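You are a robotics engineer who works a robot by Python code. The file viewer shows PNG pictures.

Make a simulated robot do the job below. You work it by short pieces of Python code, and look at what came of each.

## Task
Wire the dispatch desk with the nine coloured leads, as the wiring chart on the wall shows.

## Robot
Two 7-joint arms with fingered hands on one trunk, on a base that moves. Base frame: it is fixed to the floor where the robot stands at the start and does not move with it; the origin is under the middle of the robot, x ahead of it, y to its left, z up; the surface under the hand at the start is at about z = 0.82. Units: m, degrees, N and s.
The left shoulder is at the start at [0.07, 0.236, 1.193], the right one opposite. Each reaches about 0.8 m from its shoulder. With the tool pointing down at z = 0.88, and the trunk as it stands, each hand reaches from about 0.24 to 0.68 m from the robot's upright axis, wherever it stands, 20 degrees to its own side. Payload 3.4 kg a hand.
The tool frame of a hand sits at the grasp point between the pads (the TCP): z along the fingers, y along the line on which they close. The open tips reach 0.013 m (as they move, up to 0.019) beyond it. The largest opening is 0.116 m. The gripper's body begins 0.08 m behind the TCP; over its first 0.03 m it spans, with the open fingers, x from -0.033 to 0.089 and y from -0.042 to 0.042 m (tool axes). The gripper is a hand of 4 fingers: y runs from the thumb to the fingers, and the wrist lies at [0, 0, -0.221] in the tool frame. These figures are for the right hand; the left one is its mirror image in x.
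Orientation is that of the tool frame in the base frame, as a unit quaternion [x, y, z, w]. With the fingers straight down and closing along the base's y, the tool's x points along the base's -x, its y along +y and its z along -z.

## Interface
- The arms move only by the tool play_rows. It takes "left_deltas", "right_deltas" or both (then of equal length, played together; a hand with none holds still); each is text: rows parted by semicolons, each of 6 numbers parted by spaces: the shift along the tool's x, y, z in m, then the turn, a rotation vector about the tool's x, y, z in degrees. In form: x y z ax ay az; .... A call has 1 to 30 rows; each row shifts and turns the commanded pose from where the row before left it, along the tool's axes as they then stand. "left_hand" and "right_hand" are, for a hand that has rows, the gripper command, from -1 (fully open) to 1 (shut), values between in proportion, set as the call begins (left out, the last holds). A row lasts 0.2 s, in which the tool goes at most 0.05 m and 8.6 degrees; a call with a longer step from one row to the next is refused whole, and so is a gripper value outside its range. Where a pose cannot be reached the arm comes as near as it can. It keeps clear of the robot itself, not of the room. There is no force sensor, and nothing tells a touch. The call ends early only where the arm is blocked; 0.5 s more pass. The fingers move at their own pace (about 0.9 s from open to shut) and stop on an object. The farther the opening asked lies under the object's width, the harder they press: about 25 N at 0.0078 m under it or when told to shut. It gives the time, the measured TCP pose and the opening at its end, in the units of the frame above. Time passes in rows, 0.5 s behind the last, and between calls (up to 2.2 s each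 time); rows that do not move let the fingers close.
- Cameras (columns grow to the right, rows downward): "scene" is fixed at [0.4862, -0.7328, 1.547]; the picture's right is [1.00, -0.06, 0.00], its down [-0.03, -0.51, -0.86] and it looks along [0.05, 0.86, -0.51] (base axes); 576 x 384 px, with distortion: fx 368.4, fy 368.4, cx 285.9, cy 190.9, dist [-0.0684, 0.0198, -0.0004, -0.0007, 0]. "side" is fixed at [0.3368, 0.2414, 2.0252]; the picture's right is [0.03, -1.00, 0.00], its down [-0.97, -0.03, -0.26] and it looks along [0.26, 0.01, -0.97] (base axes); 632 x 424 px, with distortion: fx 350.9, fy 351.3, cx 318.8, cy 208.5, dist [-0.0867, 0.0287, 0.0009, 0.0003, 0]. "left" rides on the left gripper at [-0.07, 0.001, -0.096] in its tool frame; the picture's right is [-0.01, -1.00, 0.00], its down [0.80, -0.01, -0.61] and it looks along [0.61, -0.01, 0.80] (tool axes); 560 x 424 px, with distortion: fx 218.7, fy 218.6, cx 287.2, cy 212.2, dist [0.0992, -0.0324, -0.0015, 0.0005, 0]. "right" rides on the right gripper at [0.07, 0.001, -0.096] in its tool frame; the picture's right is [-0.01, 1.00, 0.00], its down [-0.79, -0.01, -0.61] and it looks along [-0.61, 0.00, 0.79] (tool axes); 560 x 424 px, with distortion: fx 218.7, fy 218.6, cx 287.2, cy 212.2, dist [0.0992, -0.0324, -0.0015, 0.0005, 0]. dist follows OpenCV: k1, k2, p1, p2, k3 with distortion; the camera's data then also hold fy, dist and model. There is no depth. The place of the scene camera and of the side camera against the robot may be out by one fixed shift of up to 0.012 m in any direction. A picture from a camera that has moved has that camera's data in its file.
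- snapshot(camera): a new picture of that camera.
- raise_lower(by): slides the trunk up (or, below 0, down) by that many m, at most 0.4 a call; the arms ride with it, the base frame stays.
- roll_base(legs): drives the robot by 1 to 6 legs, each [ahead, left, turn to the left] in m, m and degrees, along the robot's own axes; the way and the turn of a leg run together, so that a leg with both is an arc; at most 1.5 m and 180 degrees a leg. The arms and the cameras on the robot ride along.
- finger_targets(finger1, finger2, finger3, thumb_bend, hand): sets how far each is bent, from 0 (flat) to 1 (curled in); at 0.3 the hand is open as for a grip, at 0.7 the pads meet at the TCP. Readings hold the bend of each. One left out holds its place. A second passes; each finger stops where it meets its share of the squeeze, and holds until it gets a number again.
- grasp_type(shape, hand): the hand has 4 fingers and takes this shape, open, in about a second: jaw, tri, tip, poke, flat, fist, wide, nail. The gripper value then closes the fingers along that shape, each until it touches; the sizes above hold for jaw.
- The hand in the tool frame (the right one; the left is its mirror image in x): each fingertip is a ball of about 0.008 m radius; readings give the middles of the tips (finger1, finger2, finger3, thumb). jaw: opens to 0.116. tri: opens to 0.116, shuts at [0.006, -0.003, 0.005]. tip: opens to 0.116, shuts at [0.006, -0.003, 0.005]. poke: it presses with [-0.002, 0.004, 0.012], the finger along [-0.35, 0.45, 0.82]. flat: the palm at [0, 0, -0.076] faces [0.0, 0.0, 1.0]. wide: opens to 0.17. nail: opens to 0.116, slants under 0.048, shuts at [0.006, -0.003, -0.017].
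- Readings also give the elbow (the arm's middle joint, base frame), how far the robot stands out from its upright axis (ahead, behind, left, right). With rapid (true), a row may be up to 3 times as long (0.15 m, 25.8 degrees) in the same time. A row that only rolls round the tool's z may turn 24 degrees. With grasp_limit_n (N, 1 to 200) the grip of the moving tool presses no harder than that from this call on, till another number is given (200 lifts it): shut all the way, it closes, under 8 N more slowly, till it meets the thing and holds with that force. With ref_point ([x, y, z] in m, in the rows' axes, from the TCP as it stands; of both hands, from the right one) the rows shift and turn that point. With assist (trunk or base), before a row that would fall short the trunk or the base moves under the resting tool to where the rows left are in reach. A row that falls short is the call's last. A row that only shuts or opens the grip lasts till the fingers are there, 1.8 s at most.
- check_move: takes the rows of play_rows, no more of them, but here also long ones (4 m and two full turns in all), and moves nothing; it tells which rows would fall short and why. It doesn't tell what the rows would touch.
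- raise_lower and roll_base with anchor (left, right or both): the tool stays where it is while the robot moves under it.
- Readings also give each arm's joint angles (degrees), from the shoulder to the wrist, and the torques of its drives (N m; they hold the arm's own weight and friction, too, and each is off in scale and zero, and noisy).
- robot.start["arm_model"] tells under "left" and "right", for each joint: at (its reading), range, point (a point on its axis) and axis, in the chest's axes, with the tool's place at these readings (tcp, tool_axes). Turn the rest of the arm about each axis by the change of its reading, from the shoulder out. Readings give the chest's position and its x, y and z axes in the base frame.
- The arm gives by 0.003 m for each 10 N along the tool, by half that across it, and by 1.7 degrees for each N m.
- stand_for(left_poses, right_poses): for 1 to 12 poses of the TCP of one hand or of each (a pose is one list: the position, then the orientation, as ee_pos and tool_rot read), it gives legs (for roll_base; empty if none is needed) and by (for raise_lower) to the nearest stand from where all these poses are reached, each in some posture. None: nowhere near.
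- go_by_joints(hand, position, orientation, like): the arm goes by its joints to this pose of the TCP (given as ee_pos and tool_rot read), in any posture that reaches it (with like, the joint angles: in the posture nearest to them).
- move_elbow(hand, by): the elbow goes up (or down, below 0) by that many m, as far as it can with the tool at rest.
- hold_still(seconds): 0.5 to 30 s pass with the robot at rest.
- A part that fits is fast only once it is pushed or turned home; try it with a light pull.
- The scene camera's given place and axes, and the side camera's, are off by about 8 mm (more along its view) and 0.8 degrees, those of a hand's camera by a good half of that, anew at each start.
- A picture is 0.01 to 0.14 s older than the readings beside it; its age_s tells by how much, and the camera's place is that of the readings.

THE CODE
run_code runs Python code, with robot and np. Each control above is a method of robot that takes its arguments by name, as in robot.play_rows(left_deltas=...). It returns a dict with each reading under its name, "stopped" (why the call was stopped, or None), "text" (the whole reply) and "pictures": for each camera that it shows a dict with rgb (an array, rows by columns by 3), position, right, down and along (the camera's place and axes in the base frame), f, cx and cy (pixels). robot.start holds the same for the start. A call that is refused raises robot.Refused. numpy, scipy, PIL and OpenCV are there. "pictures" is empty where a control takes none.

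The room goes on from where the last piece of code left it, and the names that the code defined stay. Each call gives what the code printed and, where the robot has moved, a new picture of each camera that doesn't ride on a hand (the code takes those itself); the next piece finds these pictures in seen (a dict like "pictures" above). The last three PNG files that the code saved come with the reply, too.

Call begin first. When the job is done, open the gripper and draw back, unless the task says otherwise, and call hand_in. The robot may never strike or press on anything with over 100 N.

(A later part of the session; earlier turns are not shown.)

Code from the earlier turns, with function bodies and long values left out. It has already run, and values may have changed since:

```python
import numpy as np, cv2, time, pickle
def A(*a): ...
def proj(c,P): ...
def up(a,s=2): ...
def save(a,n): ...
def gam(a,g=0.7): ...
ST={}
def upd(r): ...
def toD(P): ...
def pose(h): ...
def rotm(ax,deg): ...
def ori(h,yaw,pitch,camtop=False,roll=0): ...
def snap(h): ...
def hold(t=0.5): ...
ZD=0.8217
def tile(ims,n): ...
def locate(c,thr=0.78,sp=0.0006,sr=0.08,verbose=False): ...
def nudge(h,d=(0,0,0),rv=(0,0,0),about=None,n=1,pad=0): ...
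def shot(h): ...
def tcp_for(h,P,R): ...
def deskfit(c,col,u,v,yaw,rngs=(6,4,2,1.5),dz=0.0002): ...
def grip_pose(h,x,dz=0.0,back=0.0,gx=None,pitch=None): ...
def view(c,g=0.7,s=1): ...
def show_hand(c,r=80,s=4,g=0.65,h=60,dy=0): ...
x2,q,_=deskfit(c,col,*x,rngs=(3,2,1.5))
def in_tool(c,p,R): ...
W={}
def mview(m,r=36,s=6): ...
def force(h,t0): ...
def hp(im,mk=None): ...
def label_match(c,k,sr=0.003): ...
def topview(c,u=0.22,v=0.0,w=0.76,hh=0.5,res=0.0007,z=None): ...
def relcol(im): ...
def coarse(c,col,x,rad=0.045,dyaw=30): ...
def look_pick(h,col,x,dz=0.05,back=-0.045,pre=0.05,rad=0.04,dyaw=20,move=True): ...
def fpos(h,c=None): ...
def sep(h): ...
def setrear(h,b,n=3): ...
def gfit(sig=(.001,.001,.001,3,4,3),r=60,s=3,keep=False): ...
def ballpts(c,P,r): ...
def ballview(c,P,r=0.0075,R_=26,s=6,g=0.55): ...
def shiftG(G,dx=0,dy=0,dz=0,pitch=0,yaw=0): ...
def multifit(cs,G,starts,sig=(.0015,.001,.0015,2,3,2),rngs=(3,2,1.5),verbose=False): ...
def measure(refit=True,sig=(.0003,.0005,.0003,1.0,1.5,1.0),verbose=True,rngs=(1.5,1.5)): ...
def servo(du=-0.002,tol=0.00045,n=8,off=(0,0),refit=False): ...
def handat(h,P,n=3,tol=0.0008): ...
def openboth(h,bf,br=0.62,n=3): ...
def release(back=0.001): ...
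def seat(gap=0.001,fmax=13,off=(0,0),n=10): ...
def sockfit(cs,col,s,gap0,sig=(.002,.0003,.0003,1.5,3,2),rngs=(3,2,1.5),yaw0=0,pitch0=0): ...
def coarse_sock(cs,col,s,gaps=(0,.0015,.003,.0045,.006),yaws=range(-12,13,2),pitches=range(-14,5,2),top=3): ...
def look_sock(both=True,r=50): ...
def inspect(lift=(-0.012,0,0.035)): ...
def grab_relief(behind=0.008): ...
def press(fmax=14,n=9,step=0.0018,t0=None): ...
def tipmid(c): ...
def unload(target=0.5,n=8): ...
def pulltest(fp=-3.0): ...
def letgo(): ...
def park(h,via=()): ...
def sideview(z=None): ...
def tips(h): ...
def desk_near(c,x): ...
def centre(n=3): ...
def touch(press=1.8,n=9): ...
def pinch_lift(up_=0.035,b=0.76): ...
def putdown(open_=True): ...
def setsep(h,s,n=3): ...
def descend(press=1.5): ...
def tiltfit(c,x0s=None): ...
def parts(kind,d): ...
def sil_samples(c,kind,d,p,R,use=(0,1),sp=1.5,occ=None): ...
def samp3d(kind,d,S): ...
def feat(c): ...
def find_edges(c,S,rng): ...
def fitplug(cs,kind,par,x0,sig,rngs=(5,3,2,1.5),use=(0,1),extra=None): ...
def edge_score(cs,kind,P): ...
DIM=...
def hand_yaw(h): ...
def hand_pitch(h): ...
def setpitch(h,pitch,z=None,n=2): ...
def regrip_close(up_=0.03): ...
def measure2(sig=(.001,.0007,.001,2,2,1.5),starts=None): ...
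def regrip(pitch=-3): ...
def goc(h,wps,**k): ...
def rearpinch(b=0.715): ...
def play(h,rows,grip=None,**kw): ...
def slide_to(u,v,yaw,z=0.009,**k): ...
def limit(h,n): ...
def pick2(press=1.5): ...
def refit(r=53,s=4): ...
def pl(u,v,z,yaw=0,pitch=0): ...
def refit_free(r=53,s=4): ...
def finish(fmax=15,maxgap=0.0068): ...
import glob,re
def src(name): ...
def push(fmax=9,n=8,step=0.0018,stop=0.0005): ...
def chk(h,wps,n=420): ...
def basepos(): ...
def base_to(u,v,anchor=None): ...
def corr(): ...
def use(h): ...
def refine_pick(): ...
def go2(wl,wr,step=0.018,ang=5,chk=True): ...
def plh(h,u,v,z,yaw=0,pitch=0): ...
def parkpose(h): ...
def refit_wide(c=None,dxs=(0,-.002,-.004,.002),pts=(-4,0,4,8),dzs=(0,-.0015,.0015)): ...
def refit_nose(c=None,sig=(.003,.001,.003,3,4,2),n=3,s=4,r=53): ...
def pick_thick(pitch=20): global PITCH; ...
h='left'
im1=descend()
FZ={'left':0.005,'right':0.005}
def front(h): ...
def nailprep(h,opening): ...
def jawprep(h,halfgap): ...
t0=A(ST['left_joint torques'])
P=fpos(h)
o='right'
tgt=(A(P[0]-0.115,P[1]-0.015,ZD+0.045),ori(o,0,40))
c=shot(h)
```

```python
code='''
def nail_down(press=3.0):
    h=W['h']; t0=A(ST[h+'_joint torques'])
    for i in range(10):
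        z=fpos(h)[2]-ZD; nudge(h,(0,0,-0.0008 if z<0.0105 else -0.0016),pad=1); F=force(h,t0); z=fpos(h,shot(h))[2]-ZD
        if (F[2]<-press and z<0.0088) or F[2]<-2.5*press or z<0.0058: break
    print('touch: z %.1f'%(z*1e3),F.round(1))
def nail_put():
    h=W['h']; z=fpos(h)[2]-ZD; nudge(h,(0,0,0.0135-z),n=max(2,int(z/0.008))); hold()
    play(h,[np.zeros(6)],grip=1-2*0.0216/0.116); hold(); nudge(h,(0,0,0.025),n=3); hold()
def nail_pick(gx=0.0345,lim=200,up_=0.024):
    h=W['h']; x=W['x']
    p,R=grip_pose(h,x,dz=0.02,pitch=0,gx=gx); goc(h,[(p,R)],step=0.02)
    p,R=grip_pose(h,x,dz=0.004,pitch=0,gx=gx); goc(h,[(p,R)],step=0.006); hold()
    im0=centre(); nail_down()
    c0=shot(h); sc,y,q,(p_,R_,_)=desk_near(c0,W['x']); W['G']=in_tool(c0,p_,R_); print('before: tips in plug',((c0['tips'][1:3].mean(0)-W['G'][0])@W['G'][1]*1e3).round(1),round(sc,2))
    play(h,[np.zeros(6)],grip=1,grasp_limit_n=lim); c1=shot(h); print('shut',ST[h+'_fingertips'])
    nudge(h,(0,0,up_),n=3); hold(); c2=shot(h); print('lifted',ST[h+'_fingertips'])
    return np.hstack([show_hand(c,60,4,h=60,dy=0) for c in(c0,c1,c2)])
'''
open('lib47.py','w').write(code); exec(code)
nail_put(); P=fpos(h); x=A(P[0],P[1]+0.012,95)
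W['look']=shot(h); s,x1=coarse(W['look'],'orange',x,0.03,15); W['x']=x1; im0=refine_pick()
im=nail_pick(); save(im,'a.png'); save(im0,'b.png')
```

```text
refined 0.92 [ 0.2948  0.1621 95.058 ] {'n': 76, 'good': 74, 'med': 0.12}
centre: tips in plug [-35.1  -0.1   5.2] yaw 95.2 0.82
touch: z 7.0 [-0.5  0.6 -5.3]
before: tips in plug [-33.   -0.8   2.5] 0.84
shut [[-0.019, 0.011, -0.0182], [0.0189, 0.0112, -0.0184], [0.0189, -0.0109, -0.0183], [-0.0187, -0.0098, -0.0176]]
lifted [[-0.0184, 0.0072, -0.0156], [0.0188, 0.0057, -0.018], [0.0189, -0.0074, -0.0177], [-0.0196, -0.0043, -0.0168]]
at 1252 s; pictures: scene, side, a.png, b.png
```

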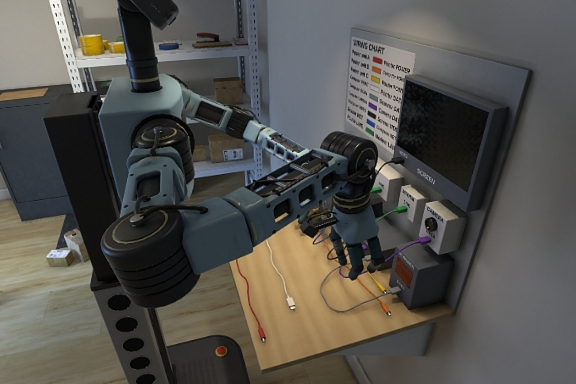

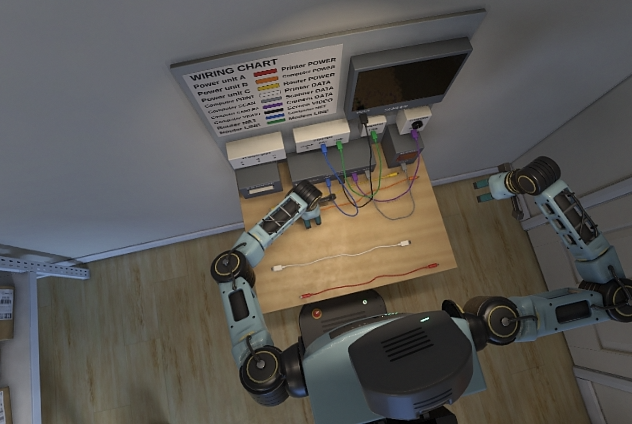

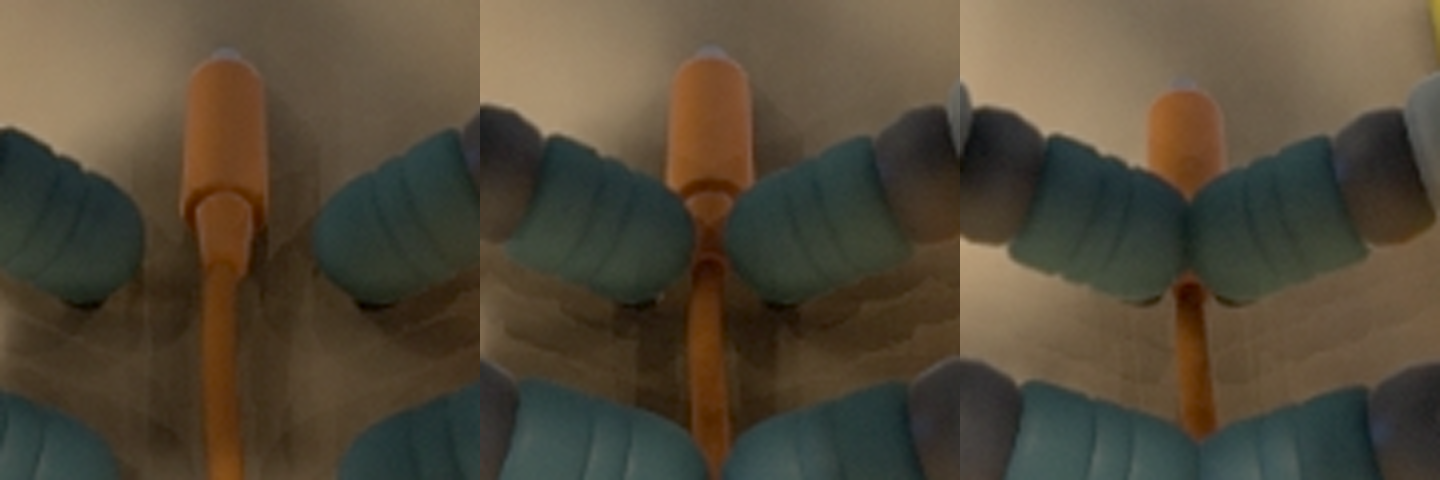

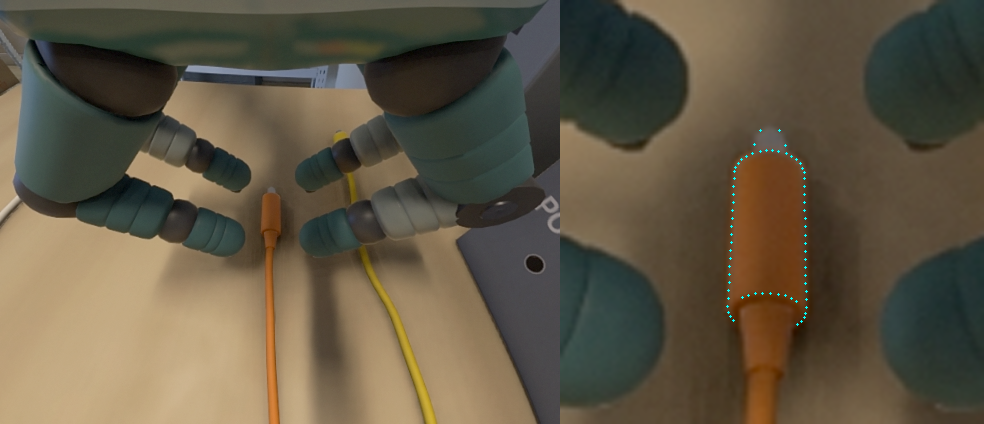

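```python
nudge(h,(-0.01,0.01,0.03),n=4); hold(2); c=shot(h); print(ST['left_fingertips']); P=fpos(h); print(P)
o='right'; upd(robot.grasp_type(shape='wide',hand=o)); 
for yaw,pt,du,dv,dz in [(35,25,-0.10,-0.06,0.0),(45,25,-0.085,-0.085,0.0),(45,10,-0.09,-0.09,-0.01)]:
    tgt=(P+A(du,dv,dz),ori(o,yaw,pt)); print(yaw,pt,end=' '); chk(o,[(A(0.22,-0.2,1.02),ori(o,0,15)),(tgt[0]+A(0,0,0.08),tgt[1]),tgt],250)
save(np.hstack([view(c),cv2.resize(show_hand(c,60,4,h=60,dy=0),(424,424))]),'a.png')
```

```text
[[-0.0184, 0.0072, -0.0156], [0.0188, 0.0057, -0.018], [0.0189, -0.0074, -0.0177], [-0.0196, -0.0043, -0.0168]]
[0.2886 0.1383 0.8798]
35 25 right OK
45 25 right OK
45 10 right OK
at 1256 s; pictures: scene, side, a.png
```

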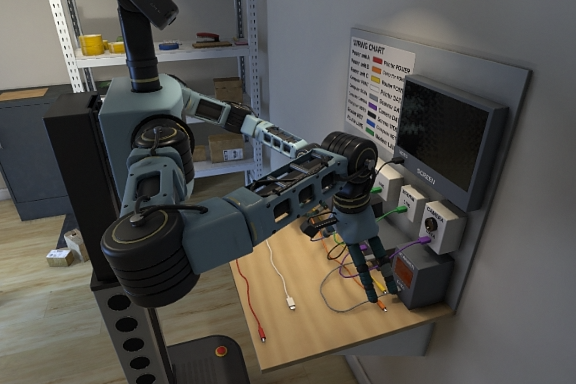

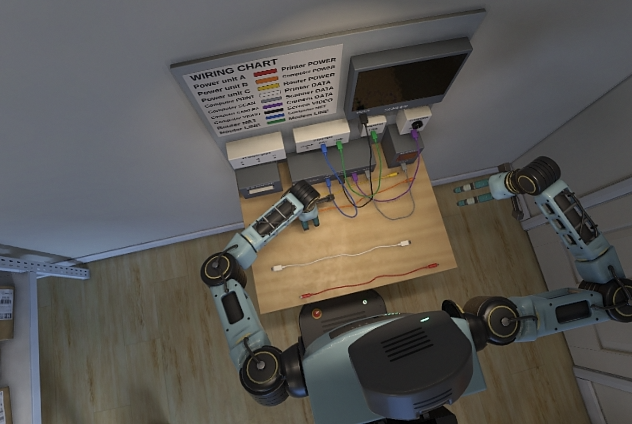

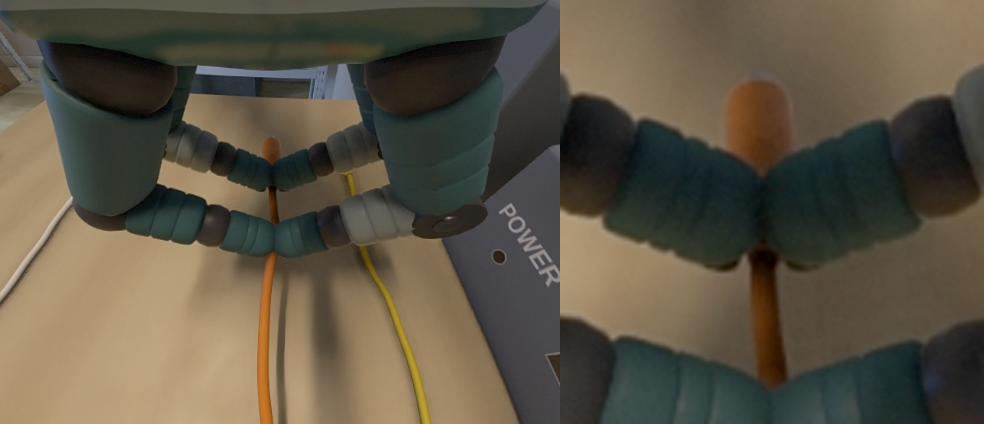

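```python
upd(robot.grasp_type(shape='jaw',hand=o)); play(o,[np.zeros(6)],grip=-0.5); FZ['right']=0.005
tgt=(P+A(-0.115,-0.02,0.0),ori(o,18,35))
wps=[(A(0.22,-0.2,1.02),ori(o,0,15)),(tgt[0]+A(0,-0.03,0.08),tgt[1]),tgt]; chk(o,wps,300)
tgt=(P+A(-0.10,-0.05,0.0),ori(o,33,35))
wps=[(A(0.22,-0.2,1.02),ori(o,0,15)),(tgt[0]+A(0,-0.03,0.08),tgt[1]),tgt]; chk(o,wps,300)
goc(o,wps); hold(); b=shot(o)
q=proj(b,P); im=gam(b['rgb'],0.6); x0,y0=int(q[0]),int(q[1]); crop=up(im[max(0,y0-50):y0+50,max(0,x0-80):x0+80][::-1,::-1],6)
save(crop,'a.png'); save(view(b),'b.png')
```

```text
right OK
right OK
at 1264 s; pictures: scene, side, a.png, b.png
```

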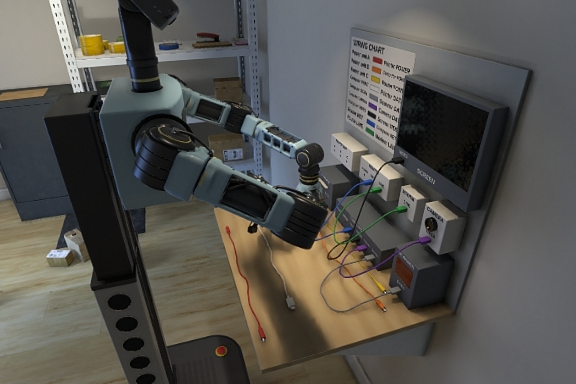

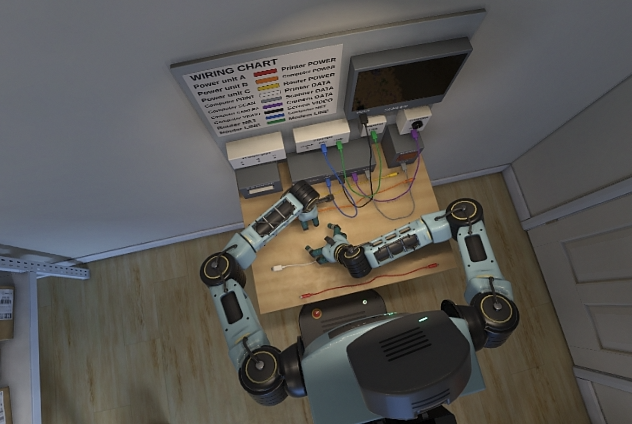

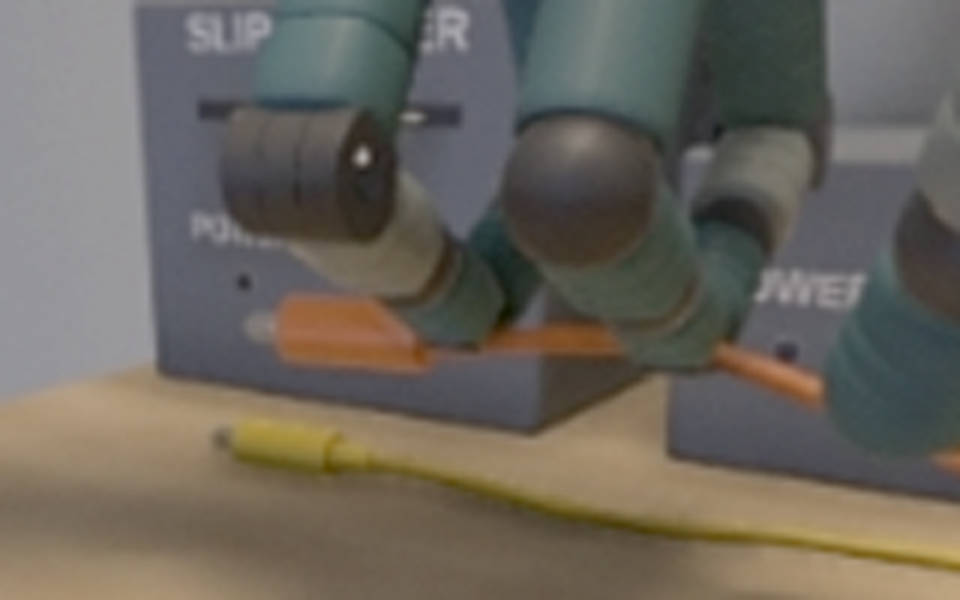

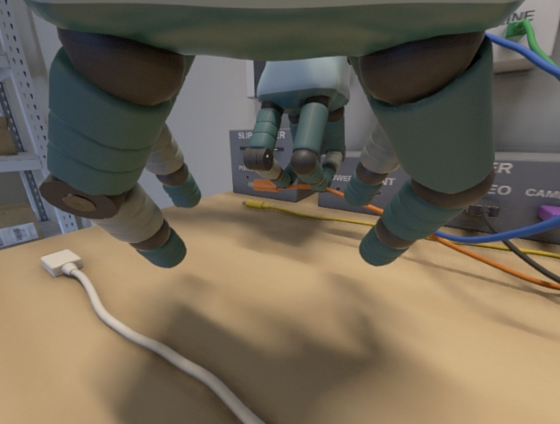

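```python
goc(o,[(tgt[0]+A(0,-0.04,0.10),tgt[1]),(A(0.2,-0.25,1.05),ori(o,0,12))]); hold()
h='left'; use(h)
def hp(h,u,v,z,yaw,pitch=0):
    R=ori(h,yaw,pitch); return tcp_for(h,A(u,v,z),R),R
goc(h,[hp(h,0.295,0.20,0.862,95),hp(h,0.295,0.33,0.862,92)],step=0.012); hold()
print(ST['left_fingertips']); save(topview(sideview(),v=0.1,w=0.96),'a.png'); save(view(shot(h)),'b.png')
```

```text
[[-0.0184, 0.0072, -0.0156], [0.0188, 0.0057, -0.018], [0.0189, -0.0074, -0.0177], [-0.0196, -0.0043, -0.0168]]
at 1273 s; pictures: scene, side, a.png, b.png
```

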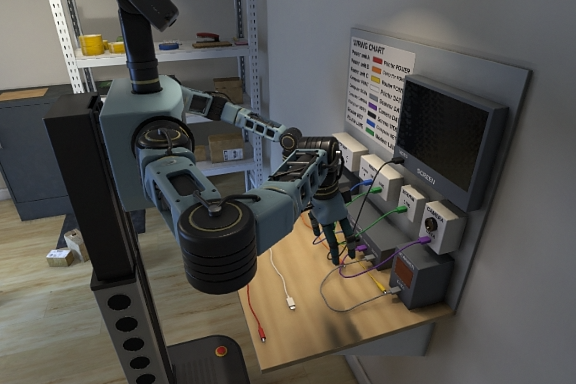

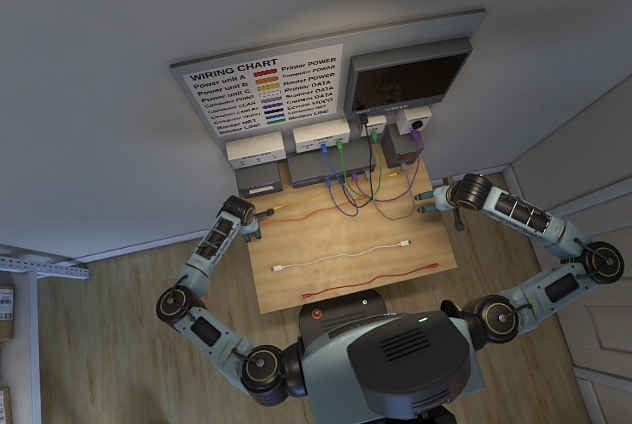

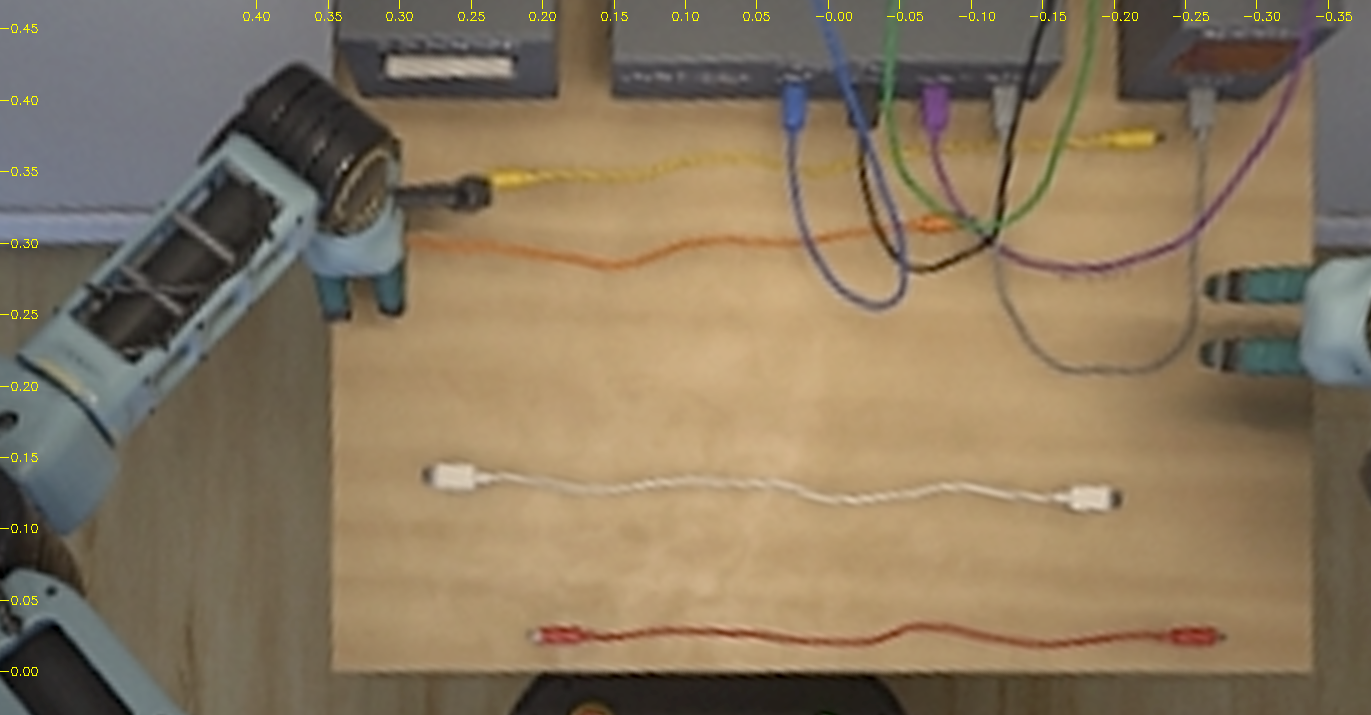

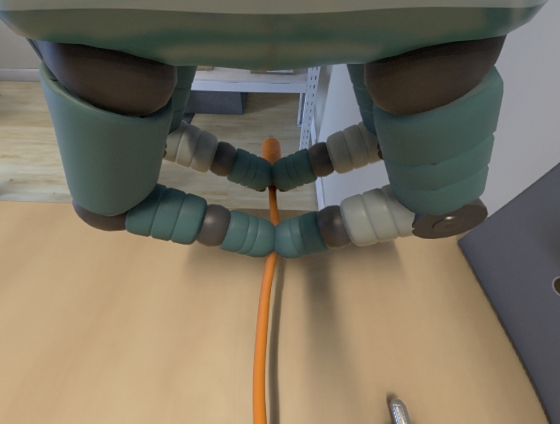

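```python
goc(h,[hp(h,0.25,0.385,0.865,98)],step=0.012)
base_to(-0.19,0.17)
print(fpos(h)); print(ST['left_fingertips'])
goc('right',[(A(0.17,-0.25,1.05),ori('right',0,12))]); hold()
save(topview(sideview(),v=0.15,w=0.96),'a.png')
```

```text
base [-0.1903  0.1692 -0.2   ]
[0.2497 0.5103 0.8653]
[[-0.0184, 0.0072, -0.0156], [0.0188, 0.0057, -0.018], [0.0189, -0.0074, -0.0177], [-0.0196, -0.0043, -0.0168]]
at 1281 s; pictures: scene, side, a.png
```

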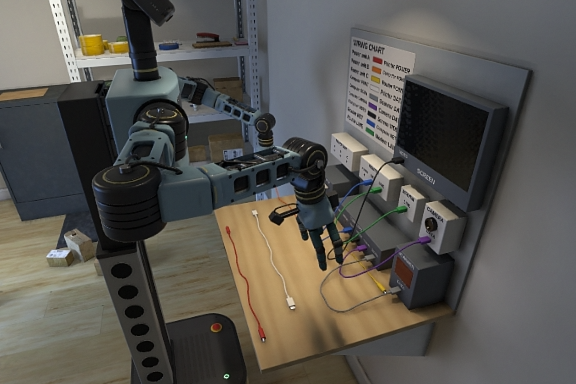

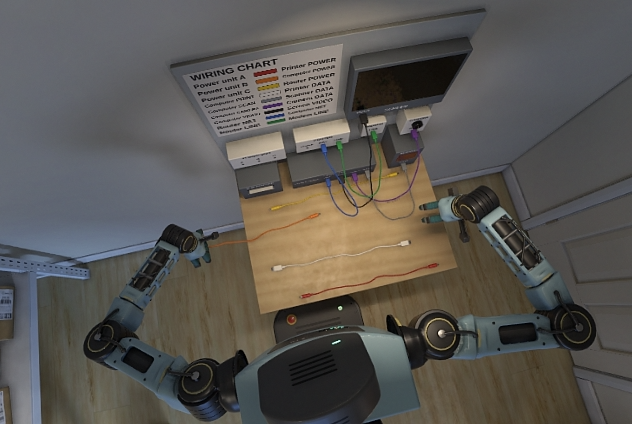

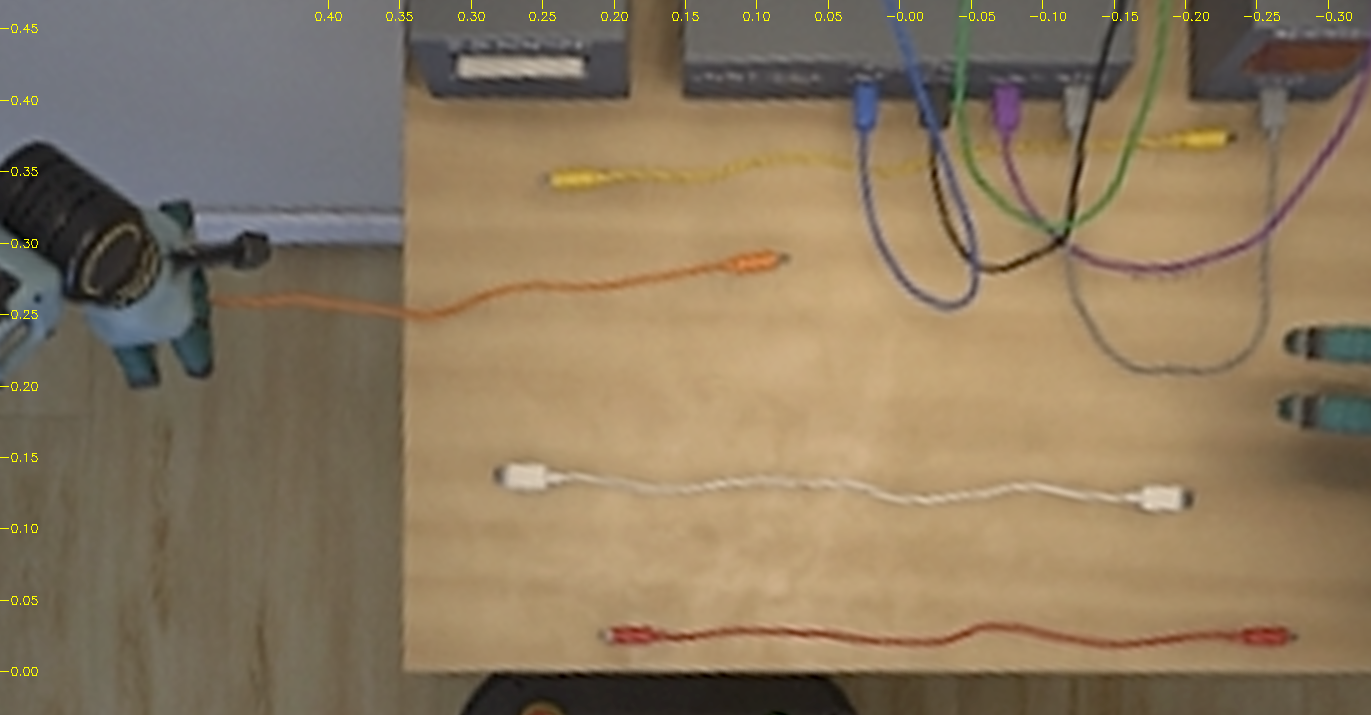

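```python
code='''
def hp(h,u,v,z,yaw,pitch=0):
    R=ori(h,yaw,pitch); return tcp_for(h,A(u,v,z),R),R
def nail_look(h,col,x,via=()):
    use(h); p,R=grip_pose(h,x,dz=0.03,pitch=0,gx=0.012)
    goc(h,list(via)+[(p+A(0,0,0.06),R),(p,R)]); hold()
    c=shot(h); s,x1=coarse(c,col,x,0.03,20); W.update(h=h,col=col,x=x1,look=c); return refine_pick()
'''
open('lib48.py','w').write(code); exec(code)
h='right'; use(h); nailprep(h,0.0216)
im0=nail_look(h,'orange',A(0.288,0.085,-81),via=[hp(h,0.2,-0.05,1.0,-45,5)]); save(im0,'b.png')
if W['lookq']['good']>0.7*W['lookq']['n']: save(nail_pick(),'a.png')
```

```text
refined 0.92 [  0.2895   0.0842 -82.7423] {'n': 72, 'good': 69, 'med': 0.12}
centre: tips in plug [-32.1  -2.8   6.7] yaw -82.7 0.82
centre: tips in plug [-32.4  -0.8   7. ] yaw -82.5 0.78
touch: z 6.4 [ 0.5 -0.1 -4.1]
before: tips in plug [-29.4   0.2   0.5] 0.77
shut [[0.0189, 0.0104, -0.0165], [-0.0184, 0.0105, -0.0169], [-0.0182, -0.0118, -0.018], [0.0197, -0.0098, -0.0176]]
lifted [[0.0192, 0.006, -0.0172], [-0.0195, 0.0046, -0.0205], [-0.0193, -0.005, -0.0205], [0.0188, -0.0048, -0.0167]]
at 1298 s; pictures: scene, side, b.png, a.png
```

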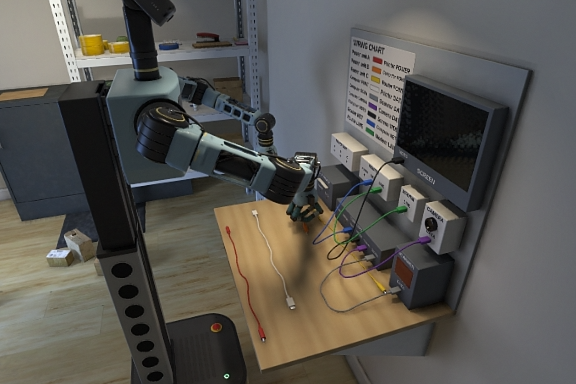

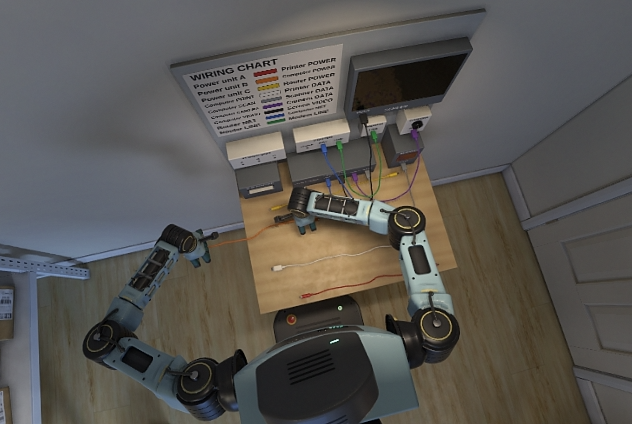

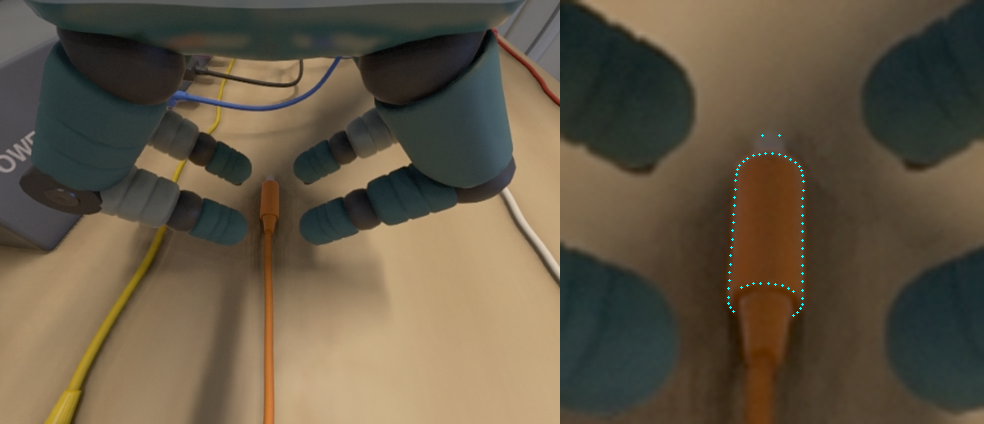

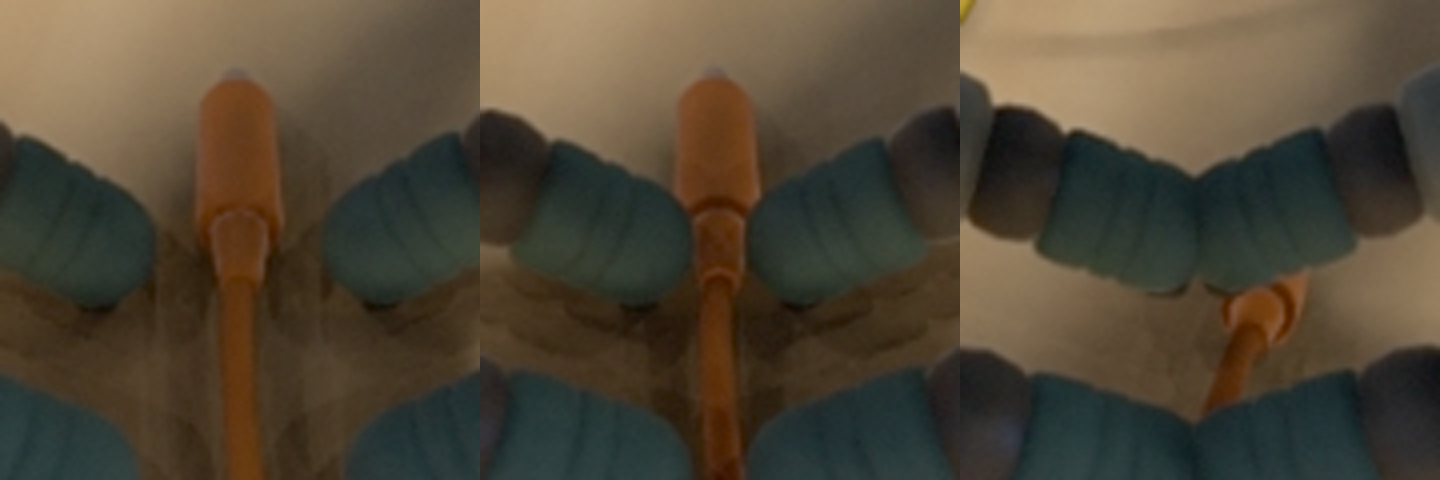

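```python
go2([hp('left',0.18,0.51,0.875,92),hp('left',0.165,0.275,0.875,90),hp('left',0.183,0.275,0.85,90)],
    [hp('right',0.18,0.118,0.885,-88),hp('right',0.16,-0.115,0.885,-90),hp('right',0.178,-0.115,0.852,-90)],step=0.02)
print(ST['left_fingertips'],ST['right_fingertips'])
ims=[view(shot('left')),view(shot('right'))]
use('right'); nail_put(); use('left'); nail_put()
ims+=[view(shot('left')),view(shot('right'))]; save(tile(ims,2),'a.png')
```

```text
[[-0.0184, 0.0072, -0.0156], [0.0188, 0.0057, -0.018], [0.0189, -0.0074, -0.0177], [-0.019, -0.0048, -0.0177]] [[0.0192, 0.006, -0.0172], [-0.0195, 0.0046, -0.0205], [-0.0193, -0.005, -0.0205], [0.0188, -0.0048, -0.0167]]
at 1315 s; pictures: scene, side, a.png
```

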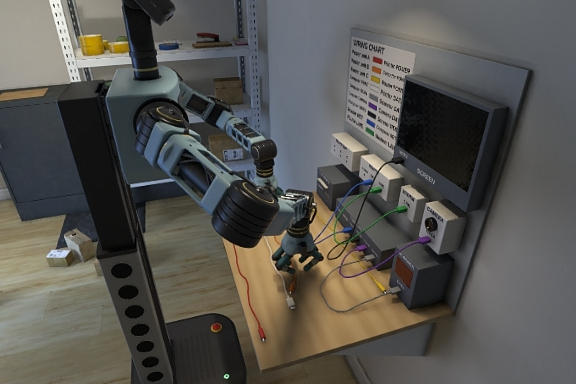

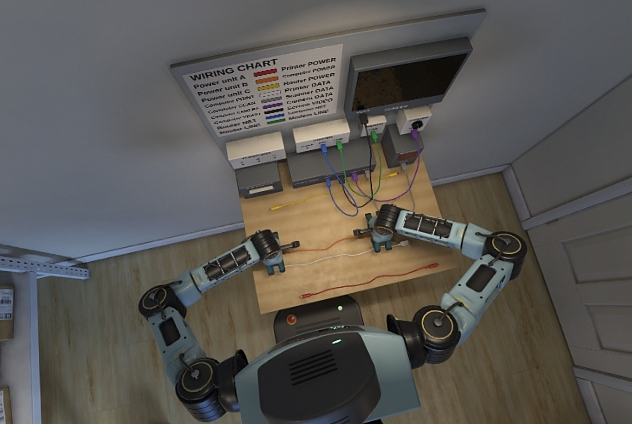

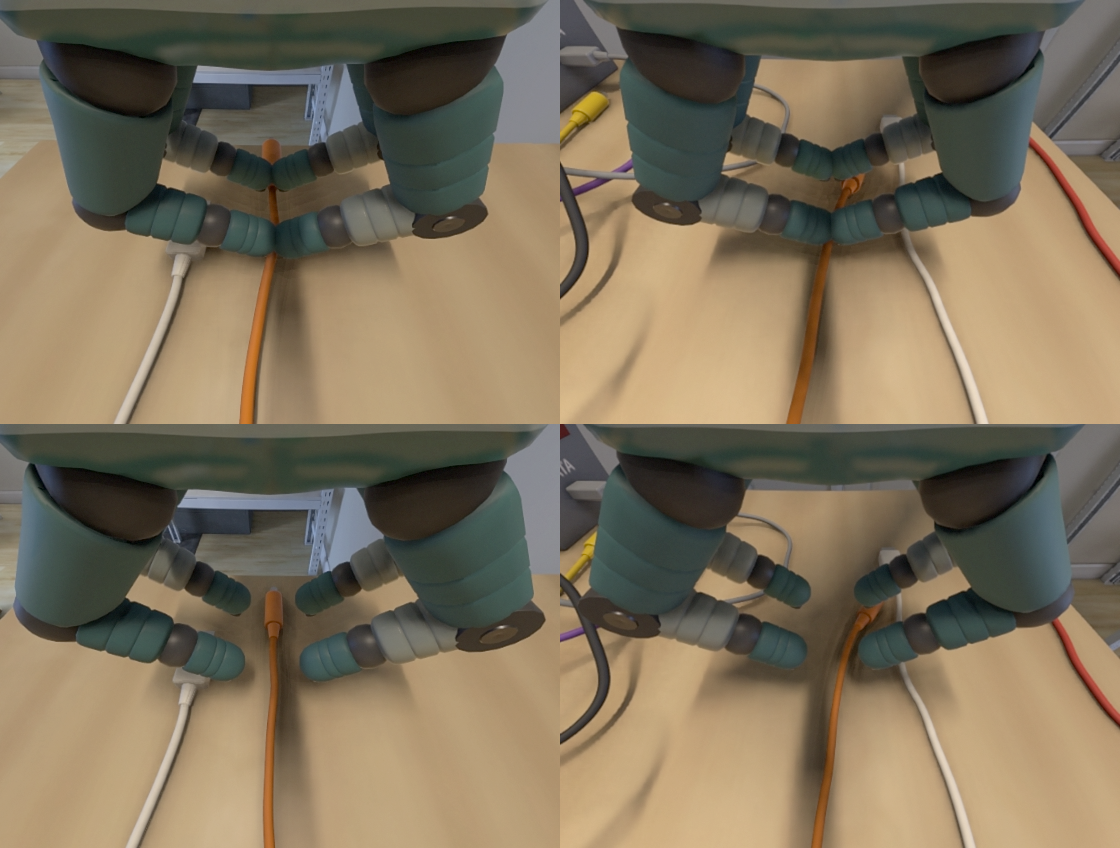

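```python
p,R=pose('right'); goc('right',[(p+A(-0.01,-0.02,0.12),R)])
h='left'; use(h); p,R=pose(h); goc(h,[(p+A(0,0,0.05),R),hp(h,0.30,0.25,0.92,30),hp(h,0.355,0.225,0.875,0)]); hold()
c=locate(shot(h)); x2,q,P=deskfit(c,'yellow',0.344,0.237,94); print(x2,q); im0=view(c)
play(h,[np.zeros(6)],grip=0.93); hold()
goc(h,[hp(h,0.3635,0.220,0.85,0),hp(h,0.3635,0.220,ZD+0.0105,0)],step=0.008); hold(); t0=A(ST['left_joint torques']); im1=view(shot(h))
for i in range(3):
    nudge(h,(-0.016,0,0),n=2,pad=1); print(force(h,t0).round(1),(fpos(h)[2]-ZD).round(4))
nudge(h,(0.004,0,0),pad=1); nudge(h,(0,0,0.04),n=3); hold()
save(np.hstack([im0,im1,view(shot(h))]),'a.png')
```

```text
Traceback (most recent call last):
  File "code164", line 3, in <module>
    c=locate(shot(h)); x2,q,P=deskfit(c,'yellow',0.344,0.237,94); print(x2,q); im0=view(c)
TypeError: hp() missing 3 required positional arguments: 'v', 'z', and 'yaw'
at 1321 s; pictures: scene, side
```

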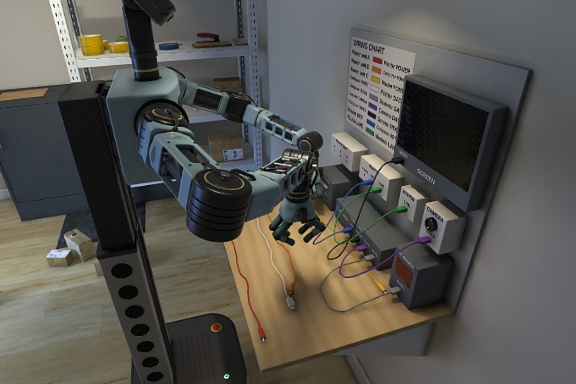

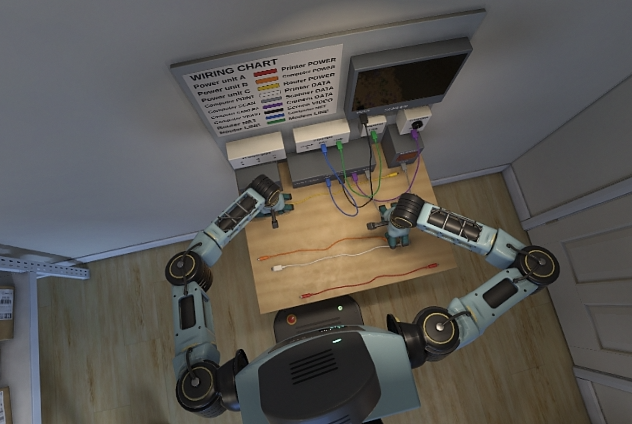

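```python
hpose=hp
import collections
defs=collections.defaultdict(list)
for f in sorted(glob.glob('lib*.py'),key=lambda s:int(re.findall(r'\d+',s)[0])):
    for m in re.finditer(r'^def (\w+)\(',open(f).read(),re.M): defs[m.group(1)].append(int(re.findall(r'\d+',f)[0]))
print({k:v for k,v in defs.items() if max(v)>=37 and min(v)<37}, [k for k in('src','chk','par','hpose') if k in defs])
for f in sorted(glob.glob('lib*.py'),key=lambda s:int(re.findall(r'\d+',s)[0])):
    if int(re.findall(r'\d+',f)[0])<37:
        for m in re.finditer(r'^def hp\(.*?(?=^\S|\Z)',open(f).read(),re.S|re.M): old=m.group(0)
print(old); exec(old)
t=open('lib48.py').read().replace('def hp(','def hpose('); open('lib48.py','w').write(t)
c=locate(shot(h)); x2,q,P=deskfit(c,'yellow',0.344,0.237,94); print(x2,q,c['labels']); im0=view(c)
play(h,[np.zeros(6)],grip=0.93); hold()
goc(h,[hpose(h,0.3635,0.220,0.85,0),hpose(h,0.3635,0.220,ZD+0.0105,0)],step=0.008); hold(); t0=A(ST['left_joint torques']); im1=view(shot(h))
for i in range(3):
    nudge(h,(-0.016,0,0),n=2,pad=1); print(force(h,t0).round(1),(fpos(h)[2]-ZD).round(4))
nudge(h,(0.004,0,0),pad=1); nudge(h,(0,0,0.04),n=3); hold()
save(np.hstack([im0,im1,view(shot(h))]),'a.png')
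```

```text
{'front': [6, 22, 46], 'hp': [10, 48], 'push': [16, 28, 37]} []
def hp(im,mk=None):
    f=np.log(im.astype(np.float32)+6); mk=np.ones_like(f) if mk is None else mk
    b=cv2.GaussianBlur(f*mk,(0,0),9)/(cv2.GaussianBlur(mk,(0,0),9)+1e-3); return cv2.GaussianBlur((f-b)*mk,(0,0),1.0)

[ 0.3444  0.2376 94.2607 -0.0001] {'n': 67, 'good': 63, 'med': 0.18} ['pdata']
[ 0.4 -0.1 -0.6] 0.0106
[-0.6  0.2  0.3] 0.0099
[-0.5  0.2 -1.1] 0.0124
at 1331 s; pictures: scene, side, a.png
```

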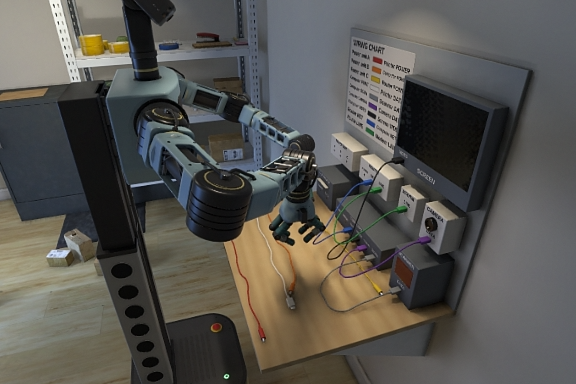

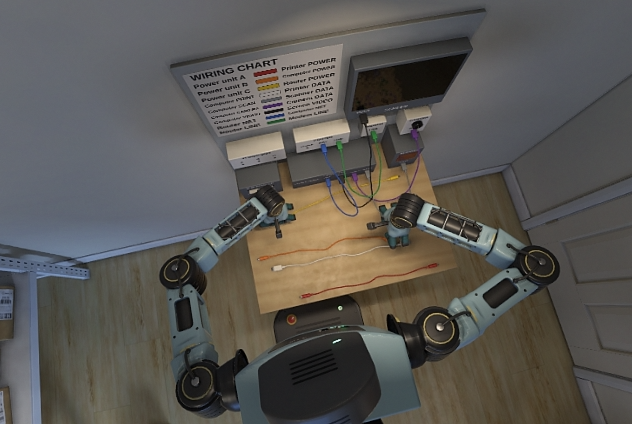

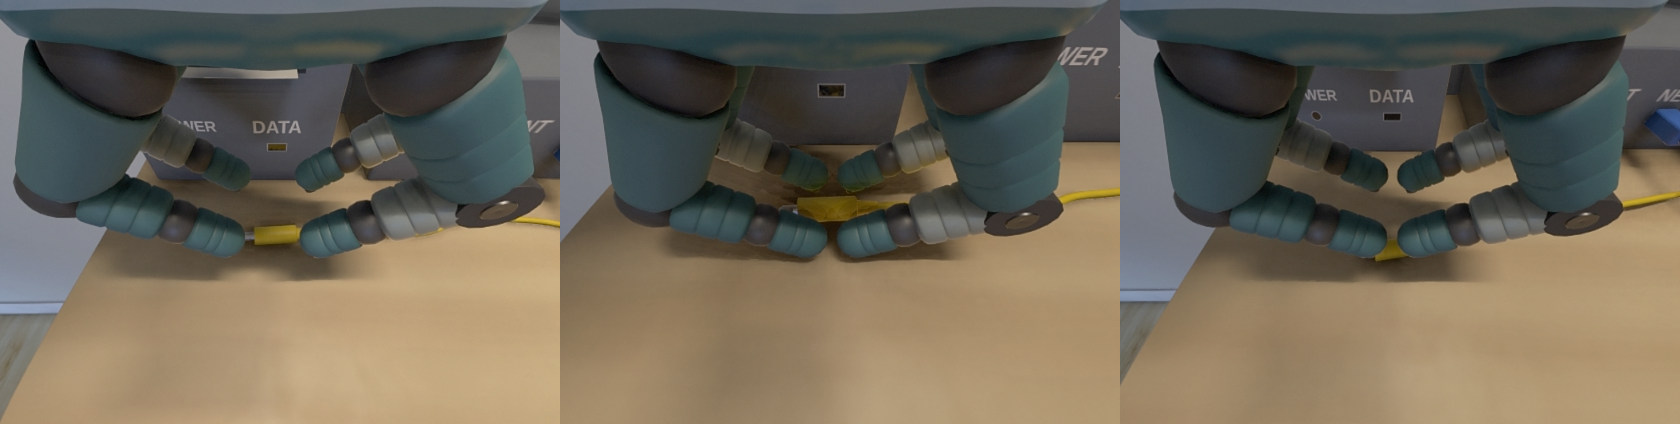

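```python
code='''
def nail_pick(gx=0.038,lim=200,up_=0.024,dyaw=0,press=3.0):
    h=W['h']; x=W['x'].copy(); a=rotm('z',x[2])[:,0]
    def gp(dz):
        R=ori(h,x[2]+dyaw,0); return tcp_for(h,A(x[0],x[1],ZD+0.0085+dz)-a*gx,R),R
    goc(h,[gp(0.02)],step=0.02); goc(h,[gp(0.004)],step=0.006); hold()
    im0=centre(); nail_down(press)
    c0=shot(h); sc,y,q,(p_,R_,_)=desk_near(c0,W['x']); W['G']=in_tool(c0,p_,R_); print('before: tips in plug',((c0['tips'][1:3].mean(0)-W['G'][0])@W['G'][1]*1e3).round(1),round(sc,2))
    play(h,[np.zeros(6)],grip=1,grasp_limit_n=lim); hold(1.0); c1=shot(h); print('shut',ST[h+'_fingertips'])
    nudge(h,(0,0,up_),n=4); hold(); c2=shot(h); print('lifted',ST[h+'_fingertips'])
    return np.hstack([show_hand(c,60,4,h=60,dy=0) for c in(c0,c1,c2)])
'''
open('lib49.py','w').write(code); exec(code)
nailprep(h,0.0216)
im0=nail_look(h,'yellow',A(0.303,0.232,104),via=[hpose(h,0.29,0.22,0.91,50)]); save(im0,'b.png')
if W['lookq']['good']>0.7*W['lookq']['n'] and W['x'][0]<0.315: save(nail_pick(),'a.png')
```

```text
refined 0.93 [  0.2992   0.2292 100.5421] {'n': 78, 'good': 78, 'med': 0.11}
centre: tips in plug [-39.4   1.4   5.8] yaw 100.7 0.85
centre: tips in plug [-39.5   0.8   6.3] yaw 100.6 0.84
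touch: z 7.5 [ 0.9  0.2 -5.6]
before: tips in plug [-39.9  -0.5   1.8] 0.8
shut [[-0.0191, 0.0066, -0.0184], [0.0193, 0.0039, -0.0191], [0.0189, -0.0041, -0.0186], [-0.0194, -0.0032, -0.0178]]
lifted [[-0.019, 0.0081, -0.0164], [0.0192, 0.0041, -0.0179], [0.0189, -0.0044, -0.0179], [-0.02, -0.0042, -0.0171]]
at 1351 s; pictures: scene, side, b.png, a.png
```

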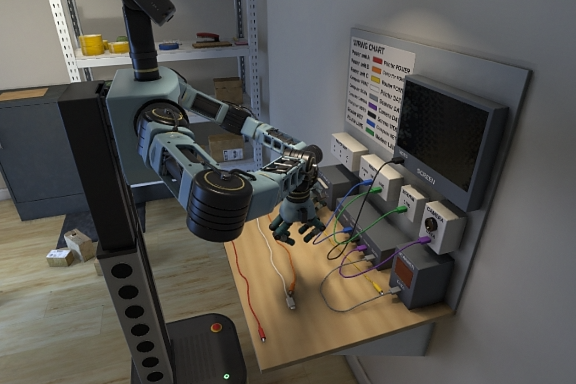

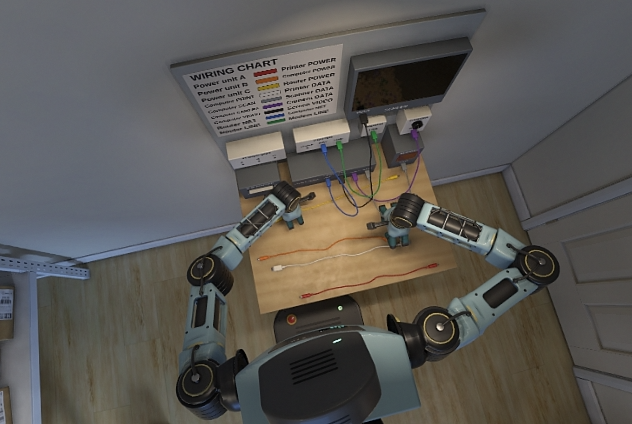

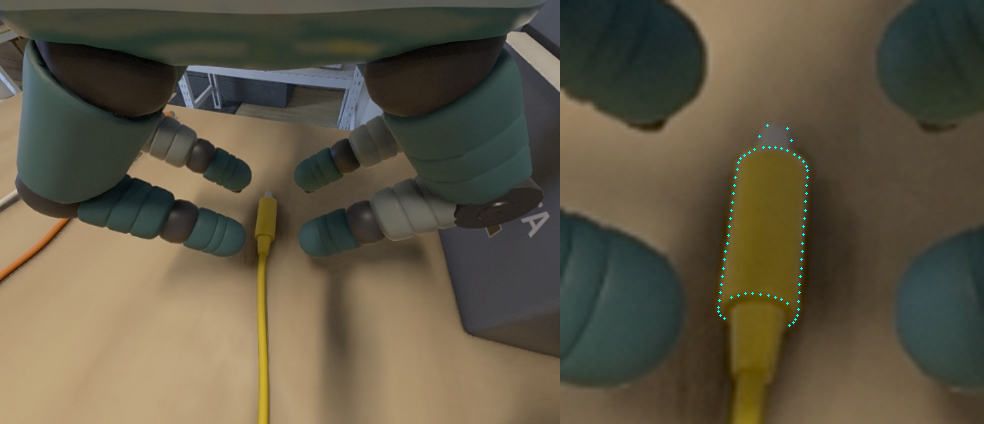

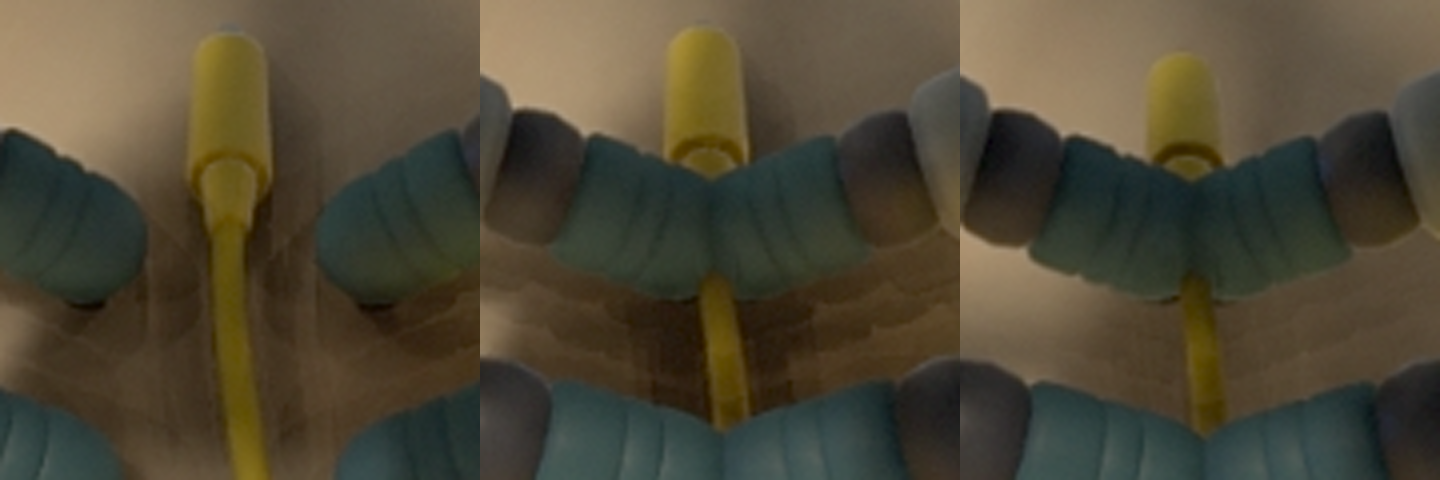

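```python
goc(h,[hpose(h,0.30,0.25,0.86,97),hpose(h,0.29,0.36,0.862,95),hpose(h,0.255,0.42,0.865,98),hpose(h,0.25,0.515,0.865,98)],step=0.012); hold()
print(ST['left_fingertips'])
save(topview(sideview(),v=0.15,w=0.96),'a.png'); save(view(shot(h)),'b.png')
```

```text
[[-0.019, 0.0081, -0.0164], [0.0192, 0.0041, -0.0179], [0.0199, -0.0039, -0.0175], [-0.02, -0.0042, -0.0171]]
at 1363 s; pictures: scene, side, a.png, b.png
```

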